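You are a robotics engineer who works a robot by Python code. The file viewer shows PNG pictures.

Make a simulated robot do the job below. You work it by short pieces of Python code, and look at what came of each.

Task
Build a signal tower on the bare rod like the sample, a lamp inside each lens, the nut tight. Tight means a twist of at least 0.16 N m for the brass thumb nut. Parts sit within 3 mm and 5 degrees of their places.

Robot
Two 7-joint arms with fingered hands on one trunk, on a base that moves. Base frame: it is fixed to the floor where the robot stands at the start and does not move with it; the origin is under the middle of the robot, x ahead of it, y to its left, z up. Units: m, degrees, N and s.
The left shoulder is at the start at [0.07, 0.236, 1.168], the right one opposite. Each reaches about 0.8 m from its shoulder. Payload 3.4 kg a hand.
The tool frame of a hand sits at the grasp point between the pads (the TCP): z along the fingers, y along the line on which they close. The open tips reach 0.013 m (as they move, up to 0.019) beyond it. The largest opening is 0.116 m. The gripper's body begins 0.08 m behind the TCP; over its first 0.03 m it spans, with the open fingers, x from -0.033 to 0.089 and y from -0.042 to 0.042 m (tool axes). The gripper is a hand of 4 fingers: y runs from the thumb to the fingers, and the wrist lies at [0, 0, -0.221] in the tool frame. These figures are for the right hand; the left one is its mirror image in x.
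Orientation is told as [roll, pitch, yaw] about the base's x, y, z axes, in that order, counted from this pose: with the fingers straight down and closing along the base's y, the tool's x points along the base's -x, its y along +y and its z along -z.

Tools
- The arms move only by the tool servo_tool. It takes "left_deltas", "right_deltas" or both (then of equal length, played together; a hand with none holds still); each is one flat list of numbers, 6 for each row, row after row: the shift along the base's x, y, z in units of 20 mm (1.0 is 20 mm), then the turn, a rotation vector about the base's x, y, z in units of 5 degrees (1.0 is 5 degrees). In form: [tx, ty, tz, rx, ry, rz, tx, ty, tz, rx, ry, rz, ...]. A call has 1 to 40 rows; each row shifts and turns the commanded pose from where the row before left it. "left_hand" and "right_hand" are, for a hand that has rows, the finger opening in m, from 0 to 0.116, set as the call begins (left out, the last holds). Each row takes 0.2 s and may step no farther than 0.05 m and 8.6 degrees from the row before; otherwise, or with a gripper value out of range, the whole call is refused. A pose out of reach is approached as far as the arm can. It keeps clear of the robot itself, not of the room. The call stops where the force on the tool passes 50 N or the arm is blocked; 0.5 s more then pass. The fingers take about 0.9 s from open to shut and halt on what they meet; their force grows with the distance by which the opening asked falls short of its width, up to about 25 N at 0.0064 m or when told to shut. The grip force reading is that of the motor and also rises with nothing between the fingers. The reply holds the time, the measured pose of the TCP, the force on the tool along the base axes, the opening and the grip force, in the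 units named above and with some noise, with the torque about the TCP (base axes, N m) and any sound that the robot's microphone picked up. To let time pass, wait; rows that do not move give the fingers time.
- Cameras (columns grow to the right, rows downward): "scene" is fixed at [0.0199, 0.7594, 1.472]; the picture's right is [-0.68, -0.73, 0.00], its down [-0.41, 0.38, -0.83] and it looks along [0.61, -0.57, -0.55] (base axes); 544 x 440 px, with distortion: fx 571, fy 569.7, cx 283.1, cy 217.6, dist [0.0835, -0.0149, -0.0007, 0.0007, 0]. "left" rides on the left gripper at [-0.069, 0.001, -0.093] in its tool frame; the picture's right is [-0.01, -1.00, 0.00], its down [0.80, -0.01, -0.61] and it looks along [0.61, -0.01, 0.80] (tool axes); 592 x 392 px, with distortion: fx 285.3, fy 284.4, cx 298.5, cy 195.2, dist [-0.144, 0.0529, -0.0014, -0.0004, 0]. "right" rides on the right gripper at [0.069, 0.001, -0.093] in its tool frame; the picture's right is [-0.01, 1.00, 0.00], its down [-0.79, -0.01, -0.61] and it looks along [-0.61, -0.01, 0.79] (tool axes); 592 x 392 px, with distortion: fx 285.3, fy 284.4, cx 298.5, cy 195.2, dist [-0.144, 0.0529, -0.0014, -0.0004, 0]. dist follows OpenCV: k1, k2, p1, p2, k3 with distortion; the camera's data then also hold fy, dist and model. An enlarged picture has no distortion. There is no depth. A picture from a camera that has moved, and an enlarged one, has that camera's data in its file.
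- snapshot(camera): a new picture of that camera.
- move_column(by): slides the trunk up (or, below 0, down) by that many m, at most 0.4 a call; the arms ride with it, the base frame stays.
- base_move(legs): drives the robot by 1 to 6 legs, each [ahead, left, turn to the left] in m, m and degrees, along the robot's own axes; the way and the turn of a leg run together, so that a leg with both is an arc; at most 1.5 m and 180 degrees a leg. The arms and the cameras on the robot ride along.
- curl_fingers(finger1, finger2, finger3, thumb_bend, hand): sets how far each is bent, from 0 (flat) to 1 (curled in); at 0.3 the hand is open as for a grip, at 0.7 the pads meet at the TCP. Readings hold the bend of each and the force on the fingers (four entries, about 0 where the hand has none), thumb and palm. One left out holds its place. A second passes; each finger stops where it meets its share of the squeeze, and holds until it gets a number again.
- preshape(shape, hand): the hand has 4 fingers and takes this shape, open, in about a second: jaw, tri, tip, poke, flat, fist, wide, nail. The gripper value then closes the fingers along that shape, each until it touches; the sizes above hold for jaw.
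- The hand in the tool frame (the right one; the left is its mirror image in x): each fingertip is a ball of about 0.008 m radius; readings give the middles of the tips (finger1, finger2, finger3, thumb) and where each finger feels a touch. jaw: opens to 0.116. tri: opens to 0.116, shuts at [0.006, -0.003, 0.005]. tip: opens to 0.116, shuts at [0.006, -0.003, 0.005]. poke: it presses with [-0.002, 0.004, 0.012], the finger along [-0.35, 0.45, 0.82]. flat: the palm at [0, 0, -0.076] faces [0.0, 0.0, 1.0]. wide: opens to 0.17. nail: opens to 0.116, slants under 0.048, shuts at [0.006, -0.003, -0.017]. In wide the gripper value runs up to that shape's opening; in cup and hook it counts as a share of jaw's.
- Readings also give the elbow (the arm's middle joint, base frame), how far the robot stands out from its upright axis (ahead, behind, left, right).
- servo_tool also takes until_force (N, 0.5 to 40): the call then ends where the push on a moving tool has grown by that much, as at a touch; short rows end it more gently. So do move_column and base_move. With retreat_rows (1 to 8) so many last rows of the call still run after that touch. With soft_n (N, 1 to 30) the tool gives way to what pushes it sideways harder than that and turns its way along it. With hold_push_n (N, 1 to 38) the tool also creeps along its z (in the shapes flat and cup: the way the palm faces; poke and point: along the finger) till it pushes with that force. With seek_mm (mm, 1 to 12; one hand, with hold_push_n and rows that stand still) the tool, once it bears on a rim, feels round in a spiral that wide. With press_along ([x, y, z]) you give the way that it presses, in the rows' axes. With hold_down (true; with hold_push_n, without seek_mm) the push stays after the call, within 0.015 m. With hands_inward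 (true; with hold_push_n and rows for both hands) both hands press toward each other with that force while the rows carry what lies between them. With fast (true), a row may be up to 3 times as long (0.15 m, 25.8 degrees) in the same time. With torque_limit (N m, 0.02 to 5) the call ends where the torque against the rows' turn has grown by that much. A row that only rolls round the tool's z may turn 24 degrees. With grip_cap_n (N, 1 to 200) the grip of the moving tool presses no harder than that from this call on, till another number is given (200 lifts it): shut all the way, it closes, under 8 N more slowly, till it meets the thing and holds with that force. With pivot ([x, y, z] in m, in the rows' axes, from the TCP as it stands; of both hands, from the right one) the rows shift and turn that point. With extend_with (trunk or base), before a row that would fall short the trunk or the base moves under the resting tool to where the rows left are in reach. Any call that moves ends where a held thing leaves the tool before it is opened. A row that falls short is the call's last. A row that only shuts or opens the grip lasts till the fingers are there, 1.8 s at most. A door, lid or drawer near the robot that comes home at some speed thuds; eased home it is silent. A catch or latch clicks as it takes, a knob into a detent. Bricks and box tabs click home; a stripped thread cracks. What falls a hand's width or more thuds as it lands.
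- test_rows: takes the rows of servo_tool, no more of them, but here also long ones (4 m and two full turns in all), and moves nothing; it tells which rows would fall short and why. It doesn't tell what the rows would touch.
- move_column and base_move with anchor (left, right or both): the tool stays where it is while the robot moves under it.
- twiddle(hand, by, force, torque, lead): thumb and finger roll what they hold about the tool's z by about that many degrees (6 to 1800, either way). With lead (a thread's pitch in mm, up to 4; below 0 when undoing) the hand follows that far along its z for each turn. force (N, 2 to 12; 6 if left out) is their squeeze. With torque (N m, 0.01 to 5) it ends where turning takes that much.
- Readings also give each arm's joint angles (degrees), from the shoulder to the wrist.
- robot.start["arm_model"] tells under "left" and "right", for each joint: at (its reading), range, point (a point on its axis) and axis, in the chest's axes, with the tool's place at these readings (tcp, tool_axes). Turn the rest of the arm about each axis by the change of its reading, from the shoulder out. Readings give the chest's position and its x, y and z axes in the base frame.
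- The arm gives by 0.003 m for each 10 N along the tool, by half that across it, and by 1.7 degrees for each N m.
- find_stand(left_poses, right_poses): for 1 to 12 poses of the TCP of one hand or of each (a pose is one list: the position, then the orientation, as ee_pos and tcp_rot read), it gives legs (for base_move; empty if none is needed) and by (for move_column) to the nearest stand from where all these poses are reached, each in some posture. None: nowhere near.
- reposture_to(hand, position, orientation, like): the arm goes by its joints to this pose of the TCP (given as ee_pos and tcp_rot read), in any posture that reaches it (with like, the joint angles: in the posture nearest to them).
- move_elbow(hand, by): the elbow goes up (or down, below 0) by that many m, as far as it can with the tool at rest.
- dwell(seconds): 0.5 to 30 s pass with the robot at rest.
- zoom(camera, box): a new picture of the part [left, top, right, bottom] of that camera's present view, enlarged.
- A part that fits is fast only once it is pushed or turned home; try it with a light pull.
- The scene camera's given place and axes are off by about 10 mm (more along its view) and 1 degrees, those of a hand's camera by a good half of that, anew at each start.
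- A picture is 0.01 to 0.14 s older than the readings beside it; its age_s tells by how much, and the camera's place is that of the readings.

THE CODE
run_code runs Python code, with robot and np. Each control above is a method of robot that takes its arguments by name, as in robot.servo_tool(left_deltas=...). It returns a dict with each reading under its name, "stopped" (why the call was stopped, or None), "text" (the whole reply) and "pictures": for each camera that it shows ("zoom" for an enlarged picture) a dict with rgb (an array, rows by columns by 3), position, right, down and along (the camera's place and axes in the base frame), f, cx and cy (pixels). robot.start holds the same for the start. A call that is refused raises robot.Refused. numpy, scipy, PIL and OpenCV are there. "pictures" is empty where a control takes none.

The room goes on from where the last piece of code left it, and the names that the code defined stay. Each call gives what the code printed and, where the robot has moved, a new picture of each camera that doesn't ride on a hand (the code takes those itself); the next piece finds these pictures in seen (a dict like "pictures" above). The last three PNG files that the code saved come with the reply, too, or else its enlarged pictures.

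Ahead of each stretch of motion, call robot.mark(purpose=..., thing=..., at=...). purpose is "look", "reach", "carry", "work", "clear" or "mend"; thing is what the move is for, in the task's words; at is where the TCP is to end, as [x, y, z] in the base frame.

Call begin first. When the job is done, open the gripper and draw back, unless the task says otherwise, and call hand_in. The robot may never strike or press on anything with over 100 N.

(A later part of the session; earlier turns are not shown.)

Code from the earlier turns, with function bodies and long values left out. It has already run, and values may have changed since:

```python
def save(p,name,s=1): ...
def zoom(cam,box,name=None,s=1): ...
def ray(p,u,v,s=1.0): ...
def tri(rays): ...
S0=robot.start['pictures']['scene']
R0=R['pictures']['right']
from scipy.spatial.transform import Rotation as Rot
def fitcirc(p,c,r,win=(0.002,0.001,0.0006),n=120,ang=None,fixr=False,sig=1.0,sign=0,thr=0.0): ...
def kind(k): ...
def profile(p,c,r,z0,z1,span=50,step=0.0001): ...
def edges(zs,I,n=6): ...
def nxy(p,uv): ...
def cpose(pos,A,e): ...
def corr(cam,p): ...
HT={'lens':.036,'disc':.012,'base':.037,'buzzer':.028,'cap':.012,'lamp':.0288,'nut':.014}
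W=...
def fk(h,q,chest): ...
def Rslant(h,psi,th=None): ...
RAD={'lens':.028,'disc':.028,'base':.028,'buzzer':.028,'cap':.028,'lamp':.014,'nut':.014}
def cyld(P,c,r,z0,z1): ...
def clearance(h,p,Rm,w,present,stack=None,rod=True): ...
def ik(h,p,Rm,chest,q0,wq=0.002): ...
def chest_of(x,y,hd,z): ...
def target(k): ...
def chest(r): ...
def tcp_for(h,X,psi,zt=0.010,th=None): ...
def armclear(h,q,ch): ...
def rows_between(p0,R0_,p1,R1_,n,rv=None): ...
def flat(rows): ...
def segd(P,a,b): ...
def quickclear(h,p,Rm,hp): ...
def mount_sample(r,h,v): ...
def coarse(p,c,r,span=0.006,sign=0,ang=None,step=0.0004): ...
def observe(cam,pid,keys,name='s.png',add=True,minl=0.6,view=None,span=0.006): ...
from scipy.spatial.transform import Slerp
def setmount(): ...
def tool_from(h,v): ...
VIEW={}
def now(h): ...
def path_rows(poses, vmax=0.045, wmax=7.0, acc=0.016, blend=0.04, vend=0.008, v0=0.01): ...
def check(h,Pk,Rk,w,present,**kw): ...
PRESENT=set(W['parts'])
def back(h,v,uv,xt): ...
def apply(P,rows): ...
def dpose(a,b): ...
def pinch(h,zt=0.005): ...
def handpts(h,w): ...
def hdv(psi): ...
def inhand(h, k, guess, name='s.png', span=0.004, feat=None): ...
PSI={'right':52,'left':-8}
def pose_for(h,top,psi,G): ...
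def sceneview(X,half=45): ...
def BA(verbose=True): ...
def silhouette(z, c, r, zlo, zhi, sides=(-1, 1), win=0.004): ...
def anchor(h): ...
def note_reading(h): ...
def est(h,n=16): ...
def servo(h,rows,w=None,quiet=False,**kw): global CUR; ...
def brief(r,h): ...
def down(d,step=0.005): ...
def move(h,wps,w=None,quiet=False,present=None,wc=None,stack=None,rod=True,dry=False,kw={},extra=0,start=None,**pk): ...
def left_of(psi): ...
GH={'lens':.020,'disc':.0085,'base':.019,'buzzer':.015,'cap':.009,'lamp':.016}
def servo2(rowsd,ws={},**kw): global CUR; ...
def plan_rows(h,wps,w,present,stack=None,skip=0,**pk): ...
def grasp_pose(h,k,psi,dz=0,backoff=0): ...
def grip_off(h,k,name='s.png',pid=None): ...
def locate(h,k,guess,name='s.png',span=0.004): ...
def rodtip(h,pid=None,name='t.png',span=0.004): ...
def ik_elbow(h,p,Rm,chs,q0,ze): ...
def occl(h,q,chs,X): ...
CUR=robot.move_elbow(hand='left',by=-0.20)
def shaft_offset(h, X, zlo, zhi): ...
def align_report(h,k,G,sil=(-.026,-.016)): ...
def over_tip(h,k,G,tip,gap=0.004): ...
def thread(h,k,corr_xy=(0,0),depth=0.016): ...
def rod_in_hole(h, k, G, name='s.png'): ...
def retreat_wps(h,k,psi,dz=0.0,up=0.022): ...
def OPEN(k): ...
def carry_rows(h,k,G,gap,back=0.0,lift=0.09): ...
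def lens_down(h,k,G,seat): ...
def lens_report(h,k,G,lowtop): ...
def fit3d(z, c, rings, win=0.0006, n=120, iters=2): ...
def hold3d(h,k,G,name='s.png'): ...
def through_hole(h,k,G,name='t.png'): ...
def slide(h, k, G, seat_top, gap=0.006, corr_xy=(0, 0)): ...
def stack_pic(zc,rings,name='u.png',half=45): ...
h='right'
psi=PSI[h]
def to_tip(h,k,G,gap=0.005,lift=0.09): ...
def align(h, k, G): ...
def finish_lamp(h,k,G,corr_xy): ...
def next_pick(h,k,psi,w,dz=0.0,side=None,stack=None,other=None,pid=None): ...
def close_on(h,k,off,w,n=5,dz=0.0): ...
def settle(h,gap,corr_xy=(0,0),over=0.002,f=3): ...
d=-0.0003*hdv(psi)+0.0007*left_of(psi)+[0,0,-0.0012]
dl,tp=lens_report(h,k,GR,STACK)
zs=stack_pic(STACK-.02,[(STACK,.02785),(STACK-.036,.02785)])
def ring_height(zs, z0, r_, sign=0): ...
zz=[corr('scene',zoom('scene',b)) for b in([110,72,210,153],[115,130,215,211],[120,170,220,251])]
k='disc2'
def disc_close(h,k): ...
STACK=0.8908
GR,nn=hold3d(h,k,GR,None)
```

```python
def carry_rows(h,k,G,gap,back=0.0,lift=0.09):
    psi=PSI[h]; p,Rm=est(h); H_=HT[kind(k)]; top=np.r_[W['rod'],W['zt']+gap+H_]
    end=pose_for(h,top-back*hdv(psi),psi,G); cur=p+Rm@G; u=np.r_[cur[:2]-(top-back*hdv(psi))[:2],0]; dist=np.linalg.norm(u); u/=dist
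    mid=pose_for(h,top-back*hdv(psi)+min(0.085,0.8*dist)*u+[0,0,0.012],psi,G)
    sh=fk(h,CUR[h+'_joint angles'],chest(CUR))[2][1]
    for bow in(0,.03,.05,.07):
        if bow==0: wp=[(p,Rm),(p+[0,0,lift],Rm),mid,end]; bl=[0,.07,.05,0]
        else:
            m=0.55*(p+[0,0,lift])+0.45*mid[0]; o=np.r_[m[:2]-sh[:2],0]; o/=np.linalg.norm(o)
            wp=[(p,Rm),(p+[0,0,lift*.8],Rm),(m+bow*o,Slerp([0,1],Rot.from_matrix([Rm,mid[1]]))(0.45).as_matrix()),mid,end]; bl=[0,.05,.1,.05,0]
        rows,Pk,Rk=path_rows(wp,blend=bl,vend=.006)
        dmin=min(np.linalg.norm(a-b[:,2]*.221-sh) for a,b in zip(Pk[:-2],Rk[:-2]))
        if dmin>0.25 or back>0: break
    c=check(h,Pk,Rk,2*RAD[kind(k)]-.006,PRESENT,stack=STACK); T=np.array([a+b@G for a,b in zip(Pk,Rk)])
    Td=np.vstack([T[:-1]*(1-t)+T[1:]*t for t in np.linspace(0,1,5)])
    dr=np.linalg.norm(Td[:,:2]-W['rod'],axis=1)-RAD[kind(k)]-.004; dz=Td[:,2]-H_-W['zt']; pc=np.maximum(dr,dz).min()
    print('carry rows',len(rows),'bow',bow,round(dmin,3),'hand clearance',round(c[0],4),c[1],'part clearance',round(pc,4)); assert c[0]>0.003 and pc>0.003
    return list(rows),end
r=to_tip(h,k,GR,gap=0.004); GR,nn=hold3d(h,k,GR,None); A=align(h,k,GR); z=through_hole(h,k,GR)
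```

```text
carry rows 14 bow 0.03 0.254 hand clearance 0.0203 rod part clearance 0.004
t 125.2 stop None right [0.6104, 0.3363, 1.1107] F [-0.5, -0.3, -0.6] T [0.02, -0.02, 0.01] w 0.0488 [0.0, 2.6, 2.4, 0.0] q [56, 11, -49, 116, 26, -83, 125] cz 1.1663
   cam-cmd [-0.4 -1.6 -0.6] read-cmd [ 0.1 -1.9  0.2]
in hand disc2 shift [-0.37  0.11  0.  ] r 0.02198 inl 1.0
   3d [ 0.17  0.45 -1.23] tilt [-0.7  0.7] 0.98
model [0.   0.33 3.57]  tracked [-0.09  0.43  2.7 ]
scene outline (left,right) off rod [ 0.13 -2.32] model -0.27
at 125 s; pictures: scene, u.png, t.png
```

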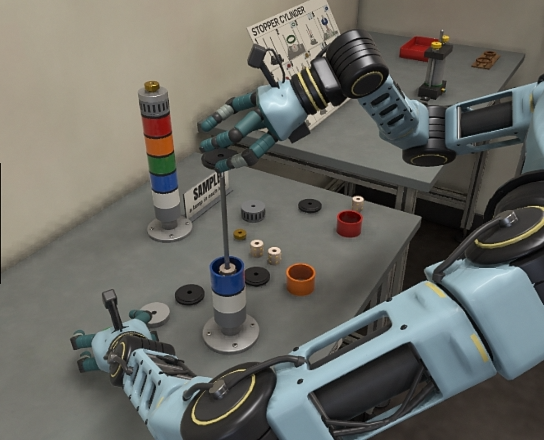

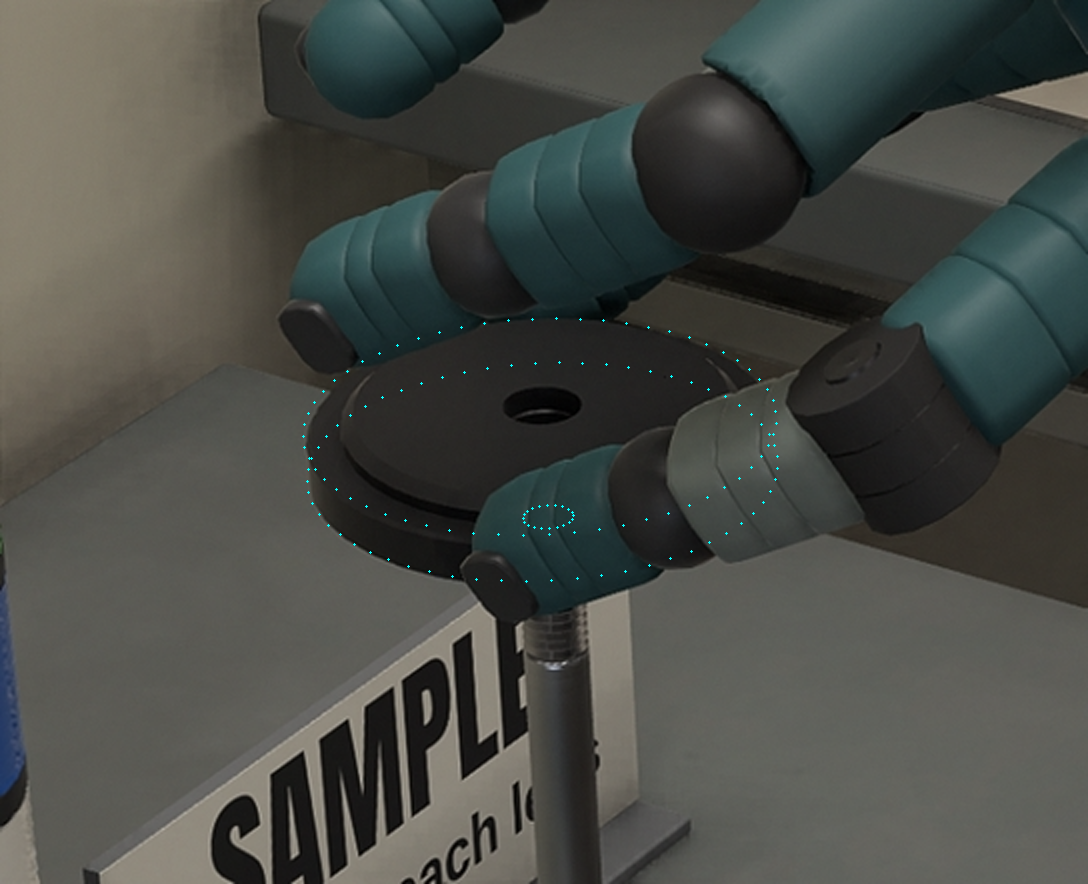

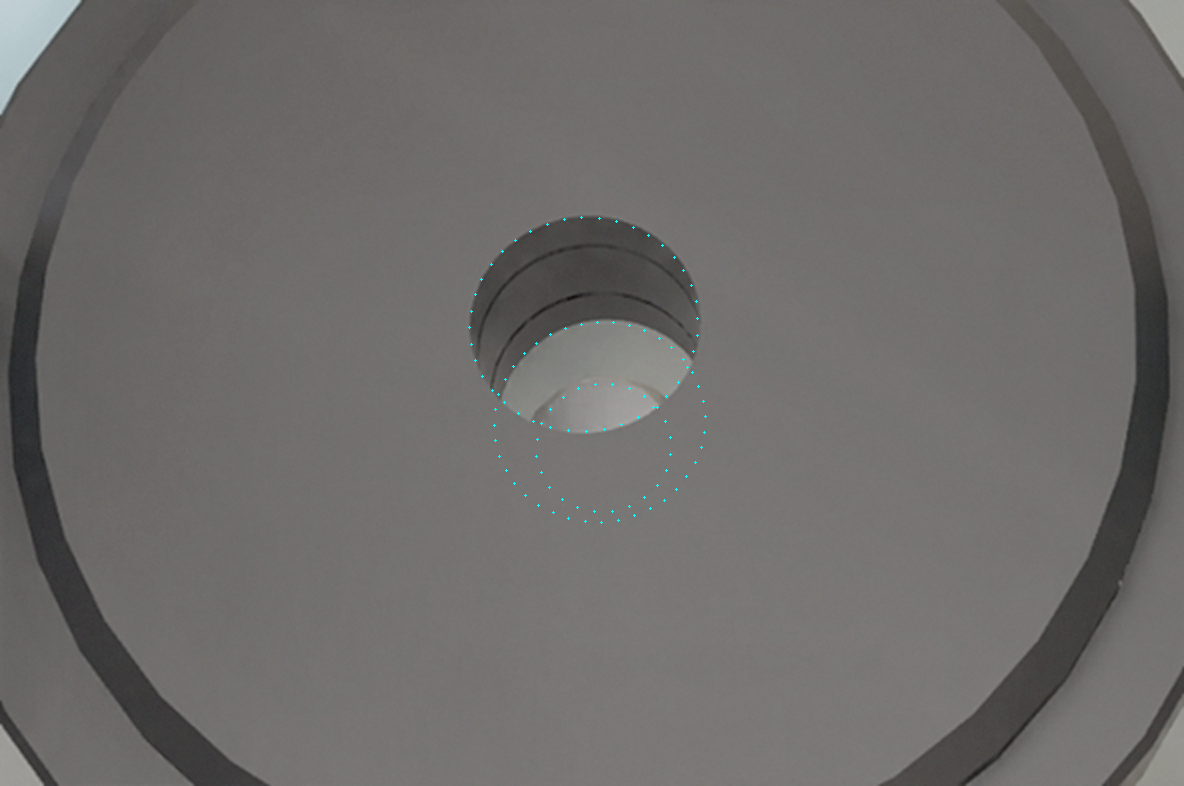

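```python
ok=thread(h,k,(0,0),depth=0.016); G3,nn=hold3d(h,k,GR,'t.png'); p,Rm=tool_from(h,VIEW[h]); print('top above pinch',(Rm@(G3-pinch(h)))*1000)
assert ok and np.linalg.norm(G3-GR)<0.0015 and abs(nn[2])>.997
r=slide(h,k,G3,STACK+0.009,0.007); G3,nn=hold3d(h,k,G3,'s.png'); p,Rm=now(h); print('top',p+Rm@G3,'seat',STACK+.009,(Rm@(G3-pinch(h)))*1000)
```

```text
t 126.8 stop None right [0.6094, 0.3364, 1.0938] F [-0.2, -0.4, 0.1] T [0.02, 0.01, 0.01] w 0.0493 [0.0, 2.6, 2.5, 0.0] q [54, 12, -50, 116, 25, -81, 125] cz 1.1663
   cam-cmd [-1.1 -0.5 -0.7] read-cmd [-0.9 -1.8 -0.7] rot [ 0.29  0.02 -0.14]
in hand disc2 shift [ 0.34 -0.36  0.  ] r 0.02219 inl 1.0
   3d [-0.02  0.04 -0.09] tilt [-0.6  0.3] 1.0
top above pinch [0.8222 0.0155 1.6126]
rows 10 clearance 0.0066 rod
t 129.6 stop None right [0.6099, 0.335, 0.924] F [0.32, -0.92, -0.11] T [-0.02, -0.04, -0.02] w 0.0486 [0.0, 0.6, 0.0, 0.0] q [36, 19, -61, 110, 7, -58, 129] cz 1.1666
   cam-cmd [ 0.1 -1.2 -1.8] read-cmd [-0.4 -3.2 -1.2] rot [ 0.14  0.09 -0.21]
in hand disc2 shift [-1.4   1.28  0.  ] r 0.02222 inl 0.64
   3d [-0.05 -0.05  0.2 ] tilt [-0.2 -0.1] 0.89
top [0.6065 0.3344 0.9063] seat 0.8998 [-0.6237  1.2455  1.8125]
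at 130 s; pictures: scene, t.png, s.png
```

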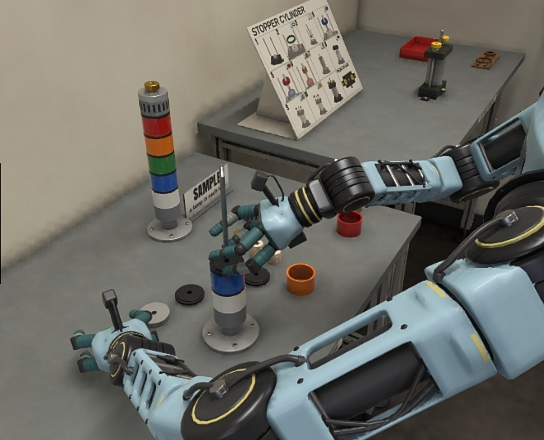

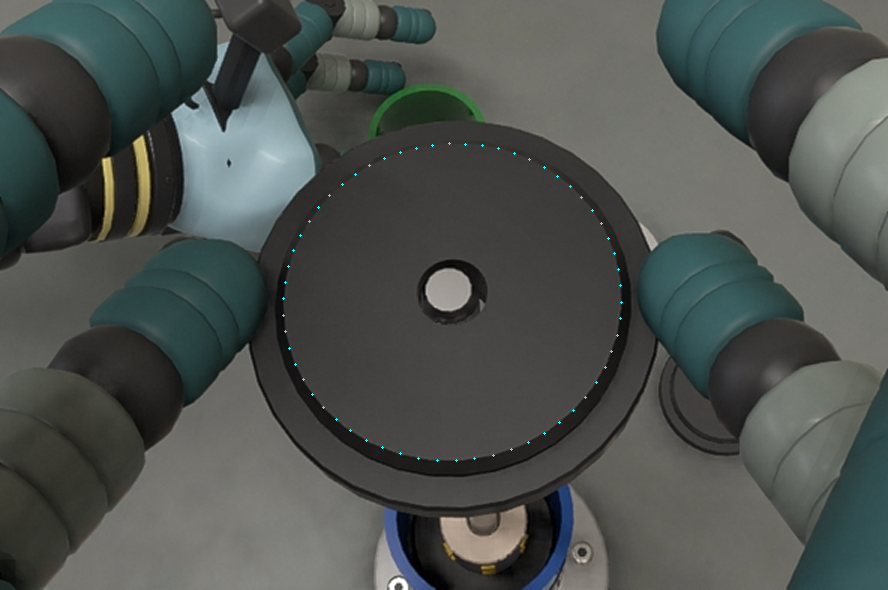

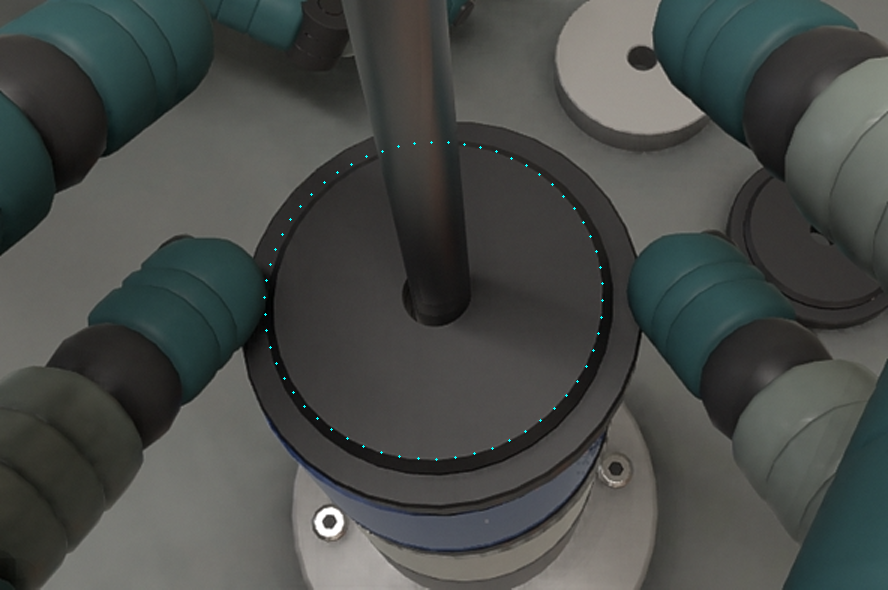

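```python
print(r['right_fingertips'],r.get('right_touch'))
p,Rm=now(h); G4,nn=hold3d(h,k,G3-Rm.T@np.array([0,0,.004]),'s.png'); G4,nn=hold3d(h,k,G4,'s.png'); print('top',p+Rm@G4,'seat',STACK+.009,(Rm@(G4-pinch(h)))*1000)
zs=stack_pic(STACK,[(STACK+.006,.02785),(STACK,.02785)])
```

```text
[[0.019, 0.0321, 0.0052], [-0.0184, 0.0327, 0.0057], [-0.0196, -0.0324, 0.0051], [0.019, -0.033, 0.0042]] [None, [-0.0216, 0.0252, 0.0063], None, None]
in hand disc2 shift [0.47 0.18 0.  ] r 0.02192 inl 0.7
   3d [0.08 0.07 0.79] tilt [-4.1  3.2] 0.98
in hand disc2 shift [-0.28 -0.34  0.  ] r 0.02174 inl 0.7
   3d [ 0.3   0.35 -0.02] tilt [-4.3  3.2] 0.97
top [0.6071 0.3347 0.9031] seat 0.8998 [-0.0459  1.5073 -1.4219]
at 130 s; pictures: s.png, u.png
```

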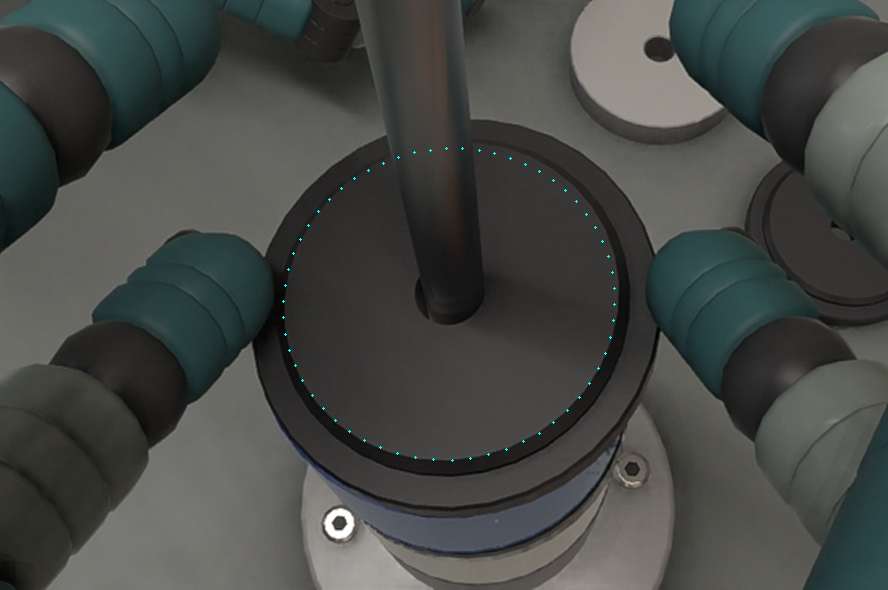

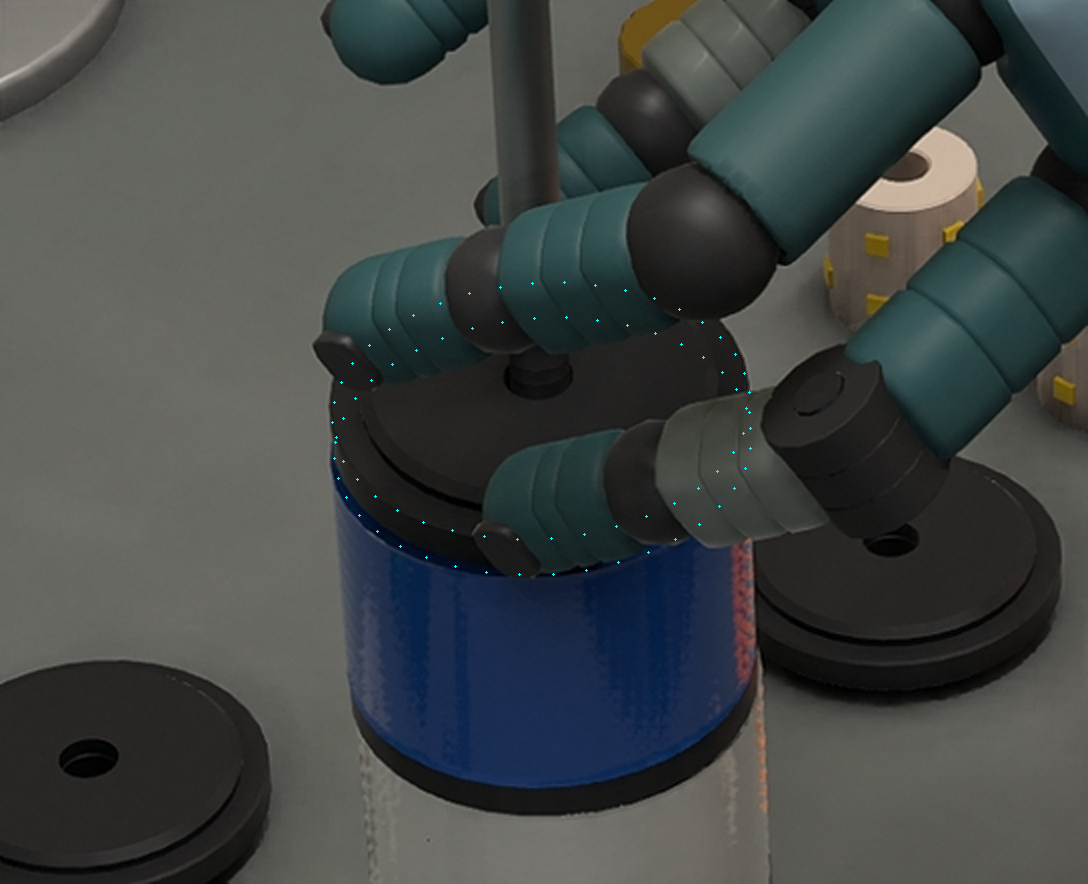

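```python
r=servo(h,down(0.005,0.0017)+[[0]*6]*2,until_force=3); p,Rm=now(h)
G4,nn=hold3d(h,k,Rm.T@(np.r_[W['rod'],STACK+.009]-p),'s.png'); print('top',p+Rm@G4,'seat',STACK+.009,(Rm@(G4-pinch(h)))*1000)
zs=stack_pic(STACK,[(STACK+.006,.02785),(STACK,.02785)])
```

```text
t 131.1 stop None right [0.61, 0.3345, 0.9194] F [-0.57, 0.0, 1.7] T [0.0, 0.04, 0.02] w 0.0493 [0.0, 0.4, 1.2, 0.0] q [35, 19, -61, 110, 7, -57, 129] cz 1.1666
   cam-cmd [ 0.3 -1.7 -0.9] read-cmd [-0.3 -3.7 -0.8] rot [ 0.22  0.09 -0.19]
in hand disc2 shift [1.05 1.3  0.  ] r 0.02235 inl 0.93
   3d [-0.17 -0.31  0.91] tilt [-0.   0.1] 1.0
top [0.6081 0.3335 0.9007] seat 0.8998 [0.6134 1.0786 0.3588]
at 131 s; pictures: scene, s.png, u.png
```

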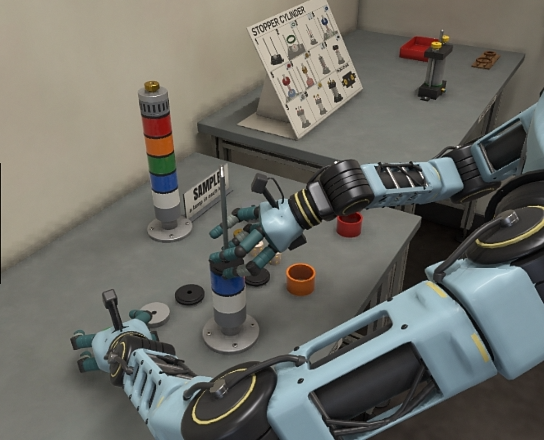

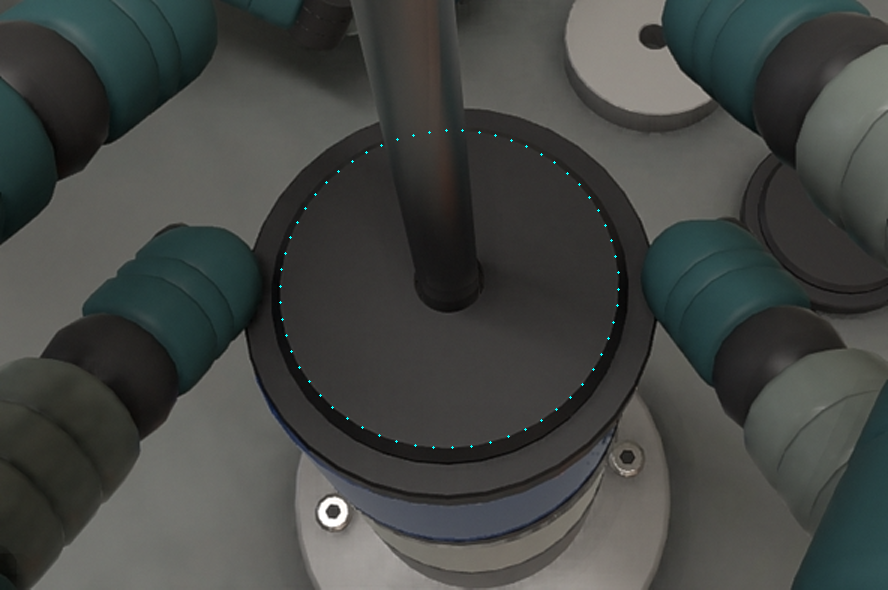

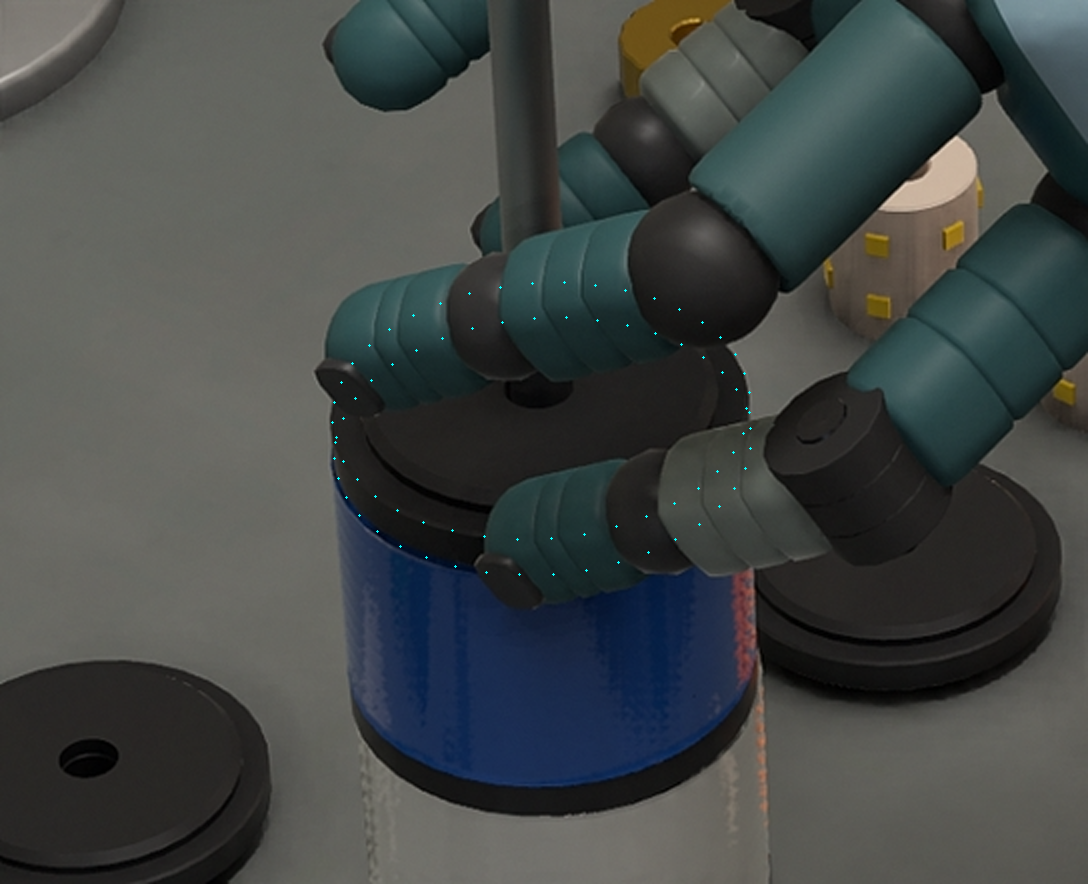

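```python
STACK=0.9002
offR,GR=next_pick(h,'lamp1',35,.070,pid='r15')
print(clearance(h,*est(h),.07,PRESENT-{'lamp1'},stack=STACK))
zs=stack_pic(STACK-.02,[(STACK-.003,.02785),(STACK-.009,.02785)]); print(ring_height(zs,STACK,.0222))
```

```text
right rows 17 clearance 0.0077 rod
t 136.2 stop None right [0.7315, -0.1425, 0.7751] F [-1.1, 2.9, -1.2] T [-0.01, 0.0, -0.05] w 0.0705 [1.1, 2.4, 0.0, 0.0] q [-17, 70, -17, 91, -1, 8, 152] cz 1.1682
   cam-cmd [ 1.  -2.7 -1.4] read-cmd [ 1.8 -1.9 -0.5]
lamp1 d [ 0.6 -0.6] 0.01295 0.98 
right lamp1 ahead -0.5 left 0.7 top above pinch 13.0
(np.float64(0.013901374512804982), 'red')
(np.float64(0.9007032392541332), array([0.08, 0.11]), 0.7166666666666667)
at 136 s; pictures: scene, s.png, u.png
```

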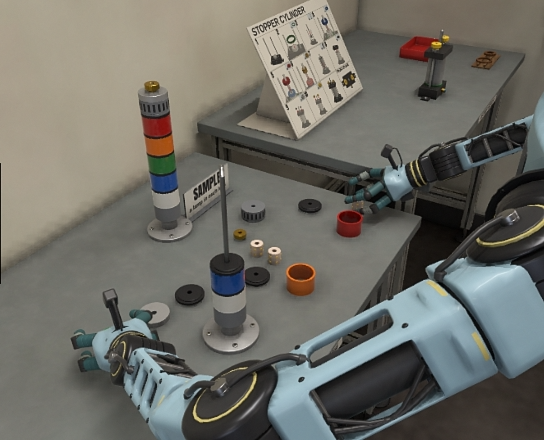

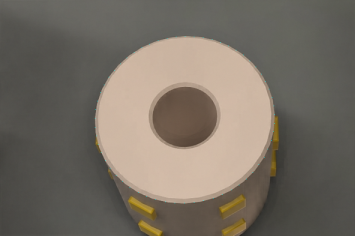

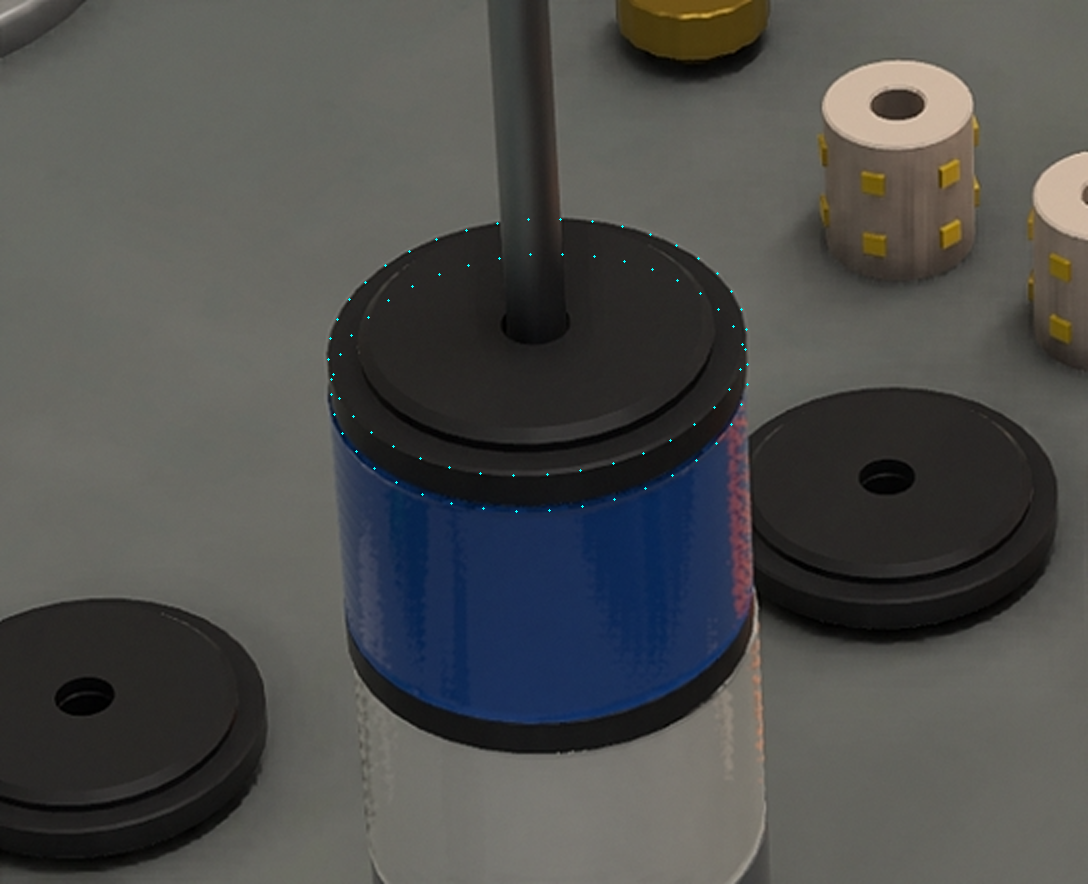

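```python
print(CUR['right_touch'],CUR['right_fingertips']); p,Rm=now(h)
for t in CUR['right_touch']:
    if t is not None: print(p+Rm@np.array(t))
save(VIEW[h],'r.png',1.5); save(sceneview(p,70),'u.png',1.8)
```

```text
[[0.0165, 0.0621, -0.0465], [-0.0153, 0.0539, -0.059], None, None] [[0.0188, 0.0421, 0.0048], [-0.0191, 0.0441, 0.0041], [-0.0189, -0.0435, 0.0044], [0.019, -0.0426, 0.0053]]
[ 0.7402 -0.2125  0.8117]
[ 0.7136 -0.2212  0.7903]
at 136 s; pictures: r.png, u.png
```

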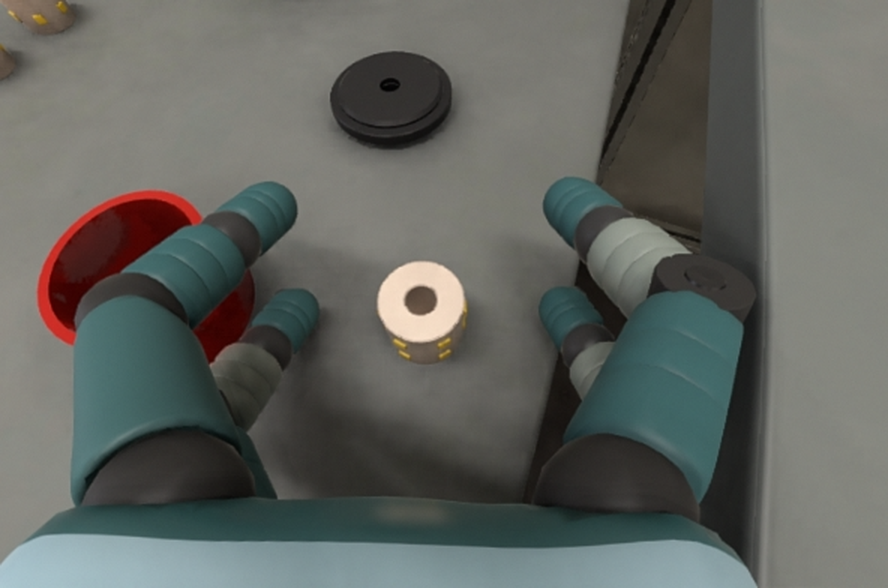

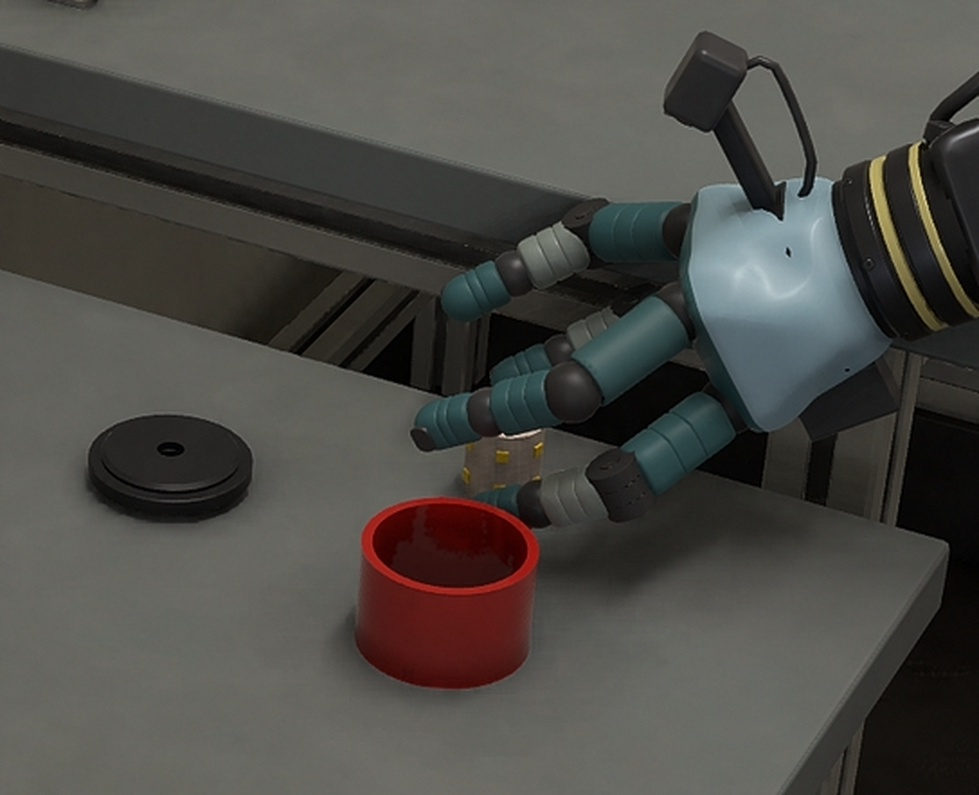

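```python
T2=tri([ray(corr('scene',S0),432,184),ray(corr('right',R0),362,135,1.5)]); print('bench 2 corner',T2)
T2P=np.array([0.7402,-0.2125]); T2N=left_of(17)[:2]; T2Z=max(0.82,T2[0][2]); T2U=(T2[0][:2]-T2P)@hdv(17)[:2]; print(T2Z,T2U,(T2[0][:2]-T2P)@T2N)
def bench2(P):
    a=(P[:,:2]-T2P)@T2N; b=T2U-(P[:,:2]-T2P)@hdv(17)[:2]; c=P[:,2]-T2Z; D=np.c_[a,b,c]
    return (np.linalg.norm(np.maximum(D,0),axis=1)+np.minimum(D.max(1),0)-P[:,3]).min()
_clear0=clearance
def clearance(h,p,Rm,w,present,stack=None,rod=True):
    d=_clear0(h,p,Rm,w,present,stack,rod); hp=handpts(h,w); b=bench2(np.c_[p+hp[:,:3]@Rm.T,hp[:,3]])
    return min(d,(b,'bench2'))
print('model now',clearance(h,*est(h),.07,set()),clearance(h,*est(h),.019,set()))
robot.mark(purpose='reach',thing='lamp',at=list(map(float,est(h)[0])))
k='lamp1'; STACK=0.9005
GR=close_on(h,k,offR*0,0.0185,n=6); print(CUR['right_touch'])
```

```text
bench 2 corner (array([ 0.6065, -0.2542,  0.8169]), [np.float64(0.002077430536617048), np.float64(0.002077430536617021)])
0.82 -0.1400641867857751 -0.0007722573190066191
model now (np.float64(-0.00910457192043158), 'bench2') (np.float64(-0.00910457192043158), 'bench2')
t 139.4 stop None right [0.7289, -0.144, 0.7738] F [-0.23, 0.46, -0.01] T [0.01, -0.03, 0.03] w 0.0188 [0.0, 4.1, 3.9, 0.0] q [-18, 70, -17, 92, -1, 8, 153] cz 1.1688
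   cam-cmd [-0.8 -3.  -2.9] read-cmd [-0.8 -3.4 -1.8] rot [ 0.38  0.29 -0.09]
lamp1 d [-0.5 -1.7] 0.01279 0.98 
right lamp1 ahead -0.4 left -0.4 top above pinch 14.4
in hand lamp1 shift [ 0.26 -0.4   0.  ] r 0.0128 inl 0.97
   depth change 1.49
[None, [-0.0191, 0.0127, 0.0052], [-0.0192, -0.013, 0.0039], None]
at 140 s; pictures: scene, 498_zoom.png, 500_zoom.png
```

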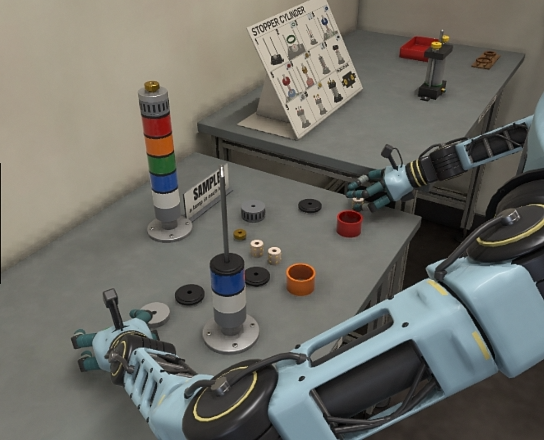

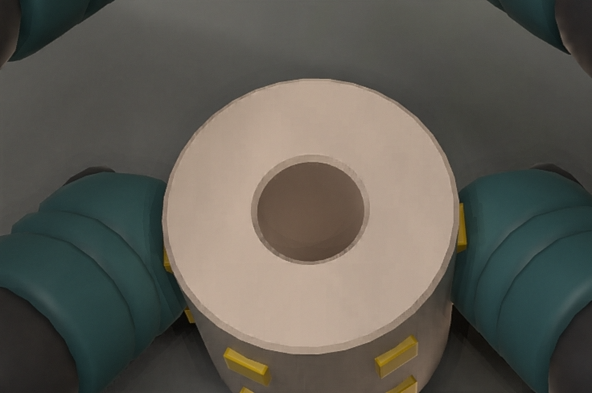

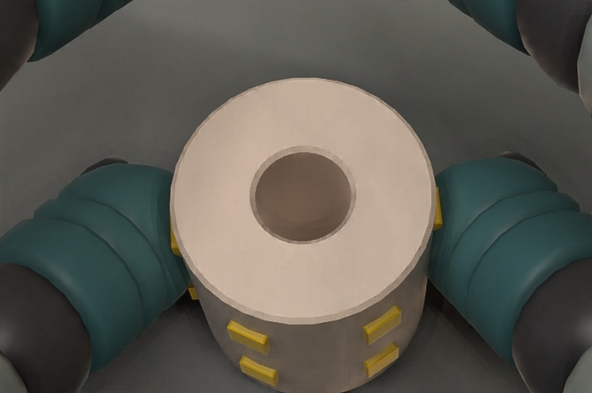

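```python
p,Rm=est(h); top=np.r_[W['rod'],W['zt']+0.005+HT['lamp']]; end=pose_for(h,top,PSI[h],GR); u=np.r_[(p-end[0])[:2],0]; u/=np.linalg.norm(u)
mid=(end[0]+0.085*u+[0,0,.012],end[1]); w1=(p+[0,0,.075]+0.02*left_of(17),Rm)
rows,Pk,Rk=path_rows([(p,Rm),w1,mid,end],blend=[0,.045,.05,0],vend=.006)
sh=fk(h,CUR[h+'_joint angles'],chest(CUR))[2][1]
print([(round(clearance(h,a,b,.019,PRESENT,stack=STACK)[0],3),clearance(h,a,b,.019,PRESENT,stack=STACK)[1]) for a,b in zip(Pk,Rk)], min(np.linalg.norm(a-b[:,2]*.221-sh) for a,b in zip(Pk,Rk)))
robot.mark(purpose='carry',thing='lamp',at=list(map(float,pose_for(h,np.r_[W['rod'],STACK+HT['lamp']],PSI[h],GR)[0])))
r=servo2({h:list(rows)+[[0]*6]}); GR=locate(h,k,GR,None); A=align(h,k,GR)
```

```text
[(np.float64(-0.009), 'bench2'), (np.float64(0.0), 'bench2'), (np.float64(0.014), 'bench2'), (np.float64(0.05), 'bench2'), (np.float64(0.08), 'red'), (np.float64(0.105), 'red'), (np.float64(0.13), 'red'), (np.float64(0.16), 'red'), (np.float64(0.193), 'orange'), (np.float64(0.208), 'orange'), (np.float64(0.181), 'rod'), (np.float64(0.147), 'rod'), (np.float64(0.116), 'rod'), (np.float64(0.089), 'rod'), (np.float64(0.058), 'rod'), (np.float64(0.027), 'rod'), (np.float64(0.016), 'rod'), (np.float64(0.016), 'rod')] 0.2720909716313974
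t 145.0 stop None right [0.6092, 0.3372, 1.1173] F [-0.1, 0.4, -0.6] T [0.0, -0.02, 0.02] w 0.0184 [0.1, 9.0, 9.1, 0.0] q [59, 12, -50, 115, 28, -83, 126] cz 1.1694
   cam-cmd [-0.6 -1.3 -0.2] read-cmd [-0.8 -1.9 -0.7]
in hand lamp1 shift [-0.15  0.22  0.  ] r 0.01296 inl 0.98
   depth change -0.09
model [-0.39  0.94  6.28]  tracked [-0.12  0.23  5.27]
scene outline (left,right) off rod [-0.42 -0.22] model -0.52
hand: lamp off shaft [-0.   -0.05] along [ 0.8703 -0.4925  0.    ] model -0.8
at 145 s; pictures: scene, u.png, t.png
```

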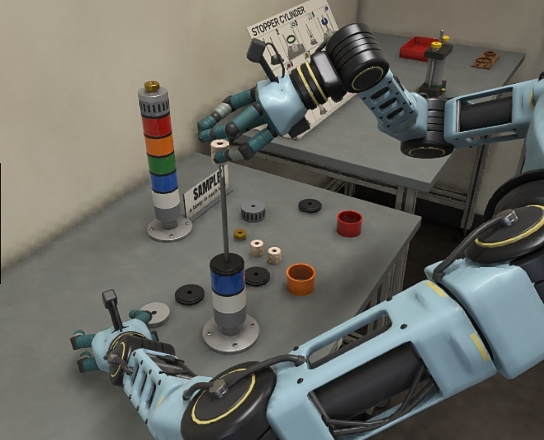

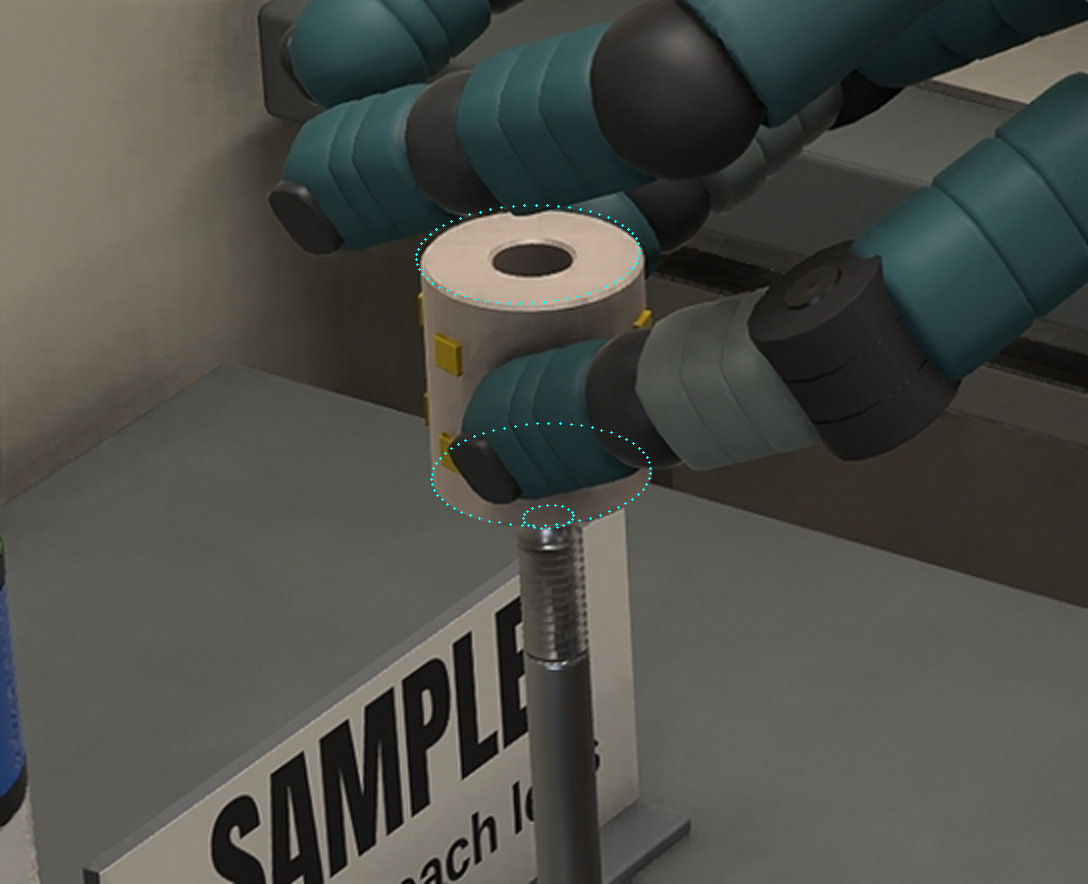

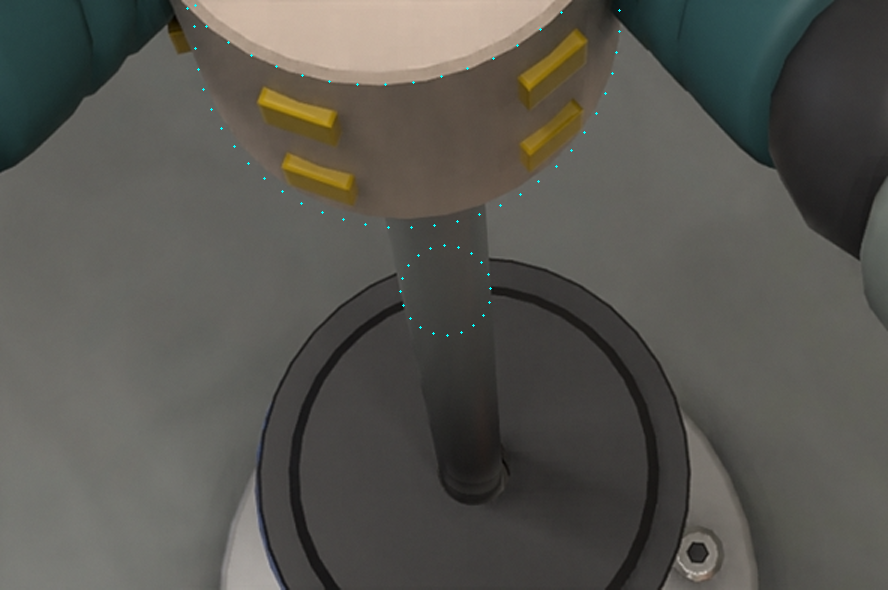

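```python
finish_lamp(h,k,GR,(-0.0002*hdv(psi))[:2])
def table(seq):
    present=set(PRESENT)
    for k_,h_ in seq:
        present.discard(k_); row=[]
        for ps in (range(-10,91,10) if h_=='right' else range(-80,11,10)):
            X=np.r_[W['parts'][k_],W['z0']+GH.get(kind(k_),.01)]; d,o=clearance(h_,*tcp_for(h_,X,ps),max(.07,OPEN(k_)) if kind(k_)!='lamp' else .046,present,stack=1.0)
            row.append(f'{ps}:{d*1000:.0f}{o[0]+o[-1]}')
        print(k_,h_,' '.join(row))
table([('green','left'),('disc3','right'),('lamp3','right'),('orange','right'),('disc4','right'),('lamp2','right'),('red','right'),('disc1','right'),('buzzer','right'),('cap','left')]); print()
table([('green','left'),('disc4','right'),('lamp2','right'),('orange','right'),('disc3','right'),('lamp3','right')]); print()
table([('green','left'),('disc1','right')])
```

```text
t 146.8 stop None right [0.6094, 0.3368, 1.1013] F [0.2, 0.0, 0.2] T [0.01, -0.04, 0.05] w 0.0185 [0.1, 10.0, 9.9, 0.0] q [56, 13, -51, 116, 26, -81, 127] cz 1.1694
   cam-cmd [-1.6 -1.5 -1.2] read-cmd [-0.5 -2.1 -0.7] rot [ 0.19 -0.01 -0.25]
in hand lamp1 shift [-0.14 -0.01  0.  ] r 0.01295 inl 0.98
   depth change -0.03
rows 10 clearance 0.0046 rod
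t 149.2 stop None right [0.6108, 0.3368, 0.9388] F [0.08, 0.04, -0.66] T [-0.03, -0.04, -0.02] w 0.0183 [0.0, 11.0, 11.0, 0.2] q [38, 20, -62, 111, 9, -60, 130] cz 1.1691
   cam-cmd [-0.  -2.2 -2.2] read-cmd [ 0.9 -2.1 -2.3] rot [ 0.25  0.1  -0.16]
in hand lamp1 shift [-0.13  0.08  0.  ] r 0.01294 inl 0.9
   depth change 0.13
gap 0.004223481260571753
t 150.8 stop None right [0.6113, 0.3372, 0.9356] F [-0.07, -0.36, 0.78] T [-0.03, -0.01, 0.0] w 0.0183 [0.0, 11.9, 11.8, 0.0] q [38, 20, -62, 111, 9, -59, 130] cz 1.1691
   cam-cmd [ 1.  -1.5 -1.9] read-cmd [ 1.4 -1.7 -0.5] rot [ 0.22 -0.01 -0.18]
in hand lamp1 shift [ 0.36 -0.08  0.  ] r 0.01296 inl 0.88
   depth change -0.06
top error -0.0008729271259342933
green left -80:63cp -70:67cp -60:60cp -50:53cp -40:48cp -30:42cp -20:35cp -10:28cp 0:24cp 10:21cp
disc3 right -10:-15oe 0:-12oe 10:-8oe 20:-7oe 30:-12l3 40:-16l3 50:-14l3 60:-11l3 70:-12oe 80:-16oe 90:-16oe
lamp3 right -10:1oe 0:1oe 10:1oe 20:-3oe 30:-7oe 40:-8oe 50:-6oe 60:1oe 70:3l2 80:-2l2 90:-6l2
orange right -10:64pe 0:70pe 10:74pe 20:78pe 30:80pe 40:76l2 50:72l2 60:70l2 70:71l2 80:69l2 90:63l2
disc4 right -10:-54rd 0:-67rd 10:-47rd 20:-25rd 30:-5rd 40:9pe 50:8pe 60:9pe 70:12pe 80:16pe 90:20pe
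lamp2 right -10:51nt 0:46nt 10:42nt 20:38nt 30:35nt 40:30nt 50:26nt 60:22nt 70:19nt 80:15nt 90:11nt
red right -10:83d1 0:88d1 10:80d1 20:73d1 30:67d1 40:62d1 50:46b2 60:29b2 70:18b2 80:10b2 90:5b2
disc1 right -10:55br 0:55br 10:57b2 20:51b2 30:45b2 40:26b2 50:8b2 60:-6b2 70:-15b2 80:-22b2 90:-23b2
buzzer right -10:14nt 0:14nt 10:15nt 20:18nt 30:22nt 40:25nt 50:29nt 60:34nt 70:39nt 80:37b2 90:31b2
cap left -80:47pe -70:43pe -60:38pe -50:33pe -40:27pe -30:22pe -20:21pe -10:22pe 0:3rd 10:-20rd

green left -80:63cp -70:67cp -60:60cp -50:53cp -40:48cp -30:42cp -20:35cp -10:28cp 0:24cp 10:21cp
disc4 right -10:-54rd 0:-67rd 10:-47rd 20:-25rd 30:-5rd 40:9pe 50:8pe 60:9pe 70:12pe 80:16pe 90:20pe
lamp2 right -10:5l3 0:7oe 10:8d3 20:8d3 30:8d3 40:1l3 50:-6l3 60:-10l3 70:-12l3 80:-14l3 90:-15l3
orange right -10:35d3 0:42d3 10:48d3 20:47l3 30:40l3 40:35l3 50:32l3 60:32l3 70:29l3 80:24l3 90:19l3
disc3 right -10:5l3 0:2l3 10:-1l3 20:-6l3 30:-12l3 40:-16l3 50:-14l3 60:-11l3 70:-6l3 80:-1l3 90:5l3
lamp3 right -10:81nt 0:85nt 10:79nt 20:74nt 30:70nt 40:67nt 50:66nt 60:57rd 70:48rd 80:44rd 90:46rd

green left -80:63cp -70:67cp -60:60cp -50:53cp -40:48cp -30:42cp -20:35cp -10:28cp 0:24cp 10:21cp
disc1 right -10:-5rd 0:-5rd 10:-3rd 20:7rd 30:8rd 40:16rd 50:8b2 60:-6b2 70:-15b2 80:-22b2 90:-23b2
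at 151 s; pictures: scene, t.png
```

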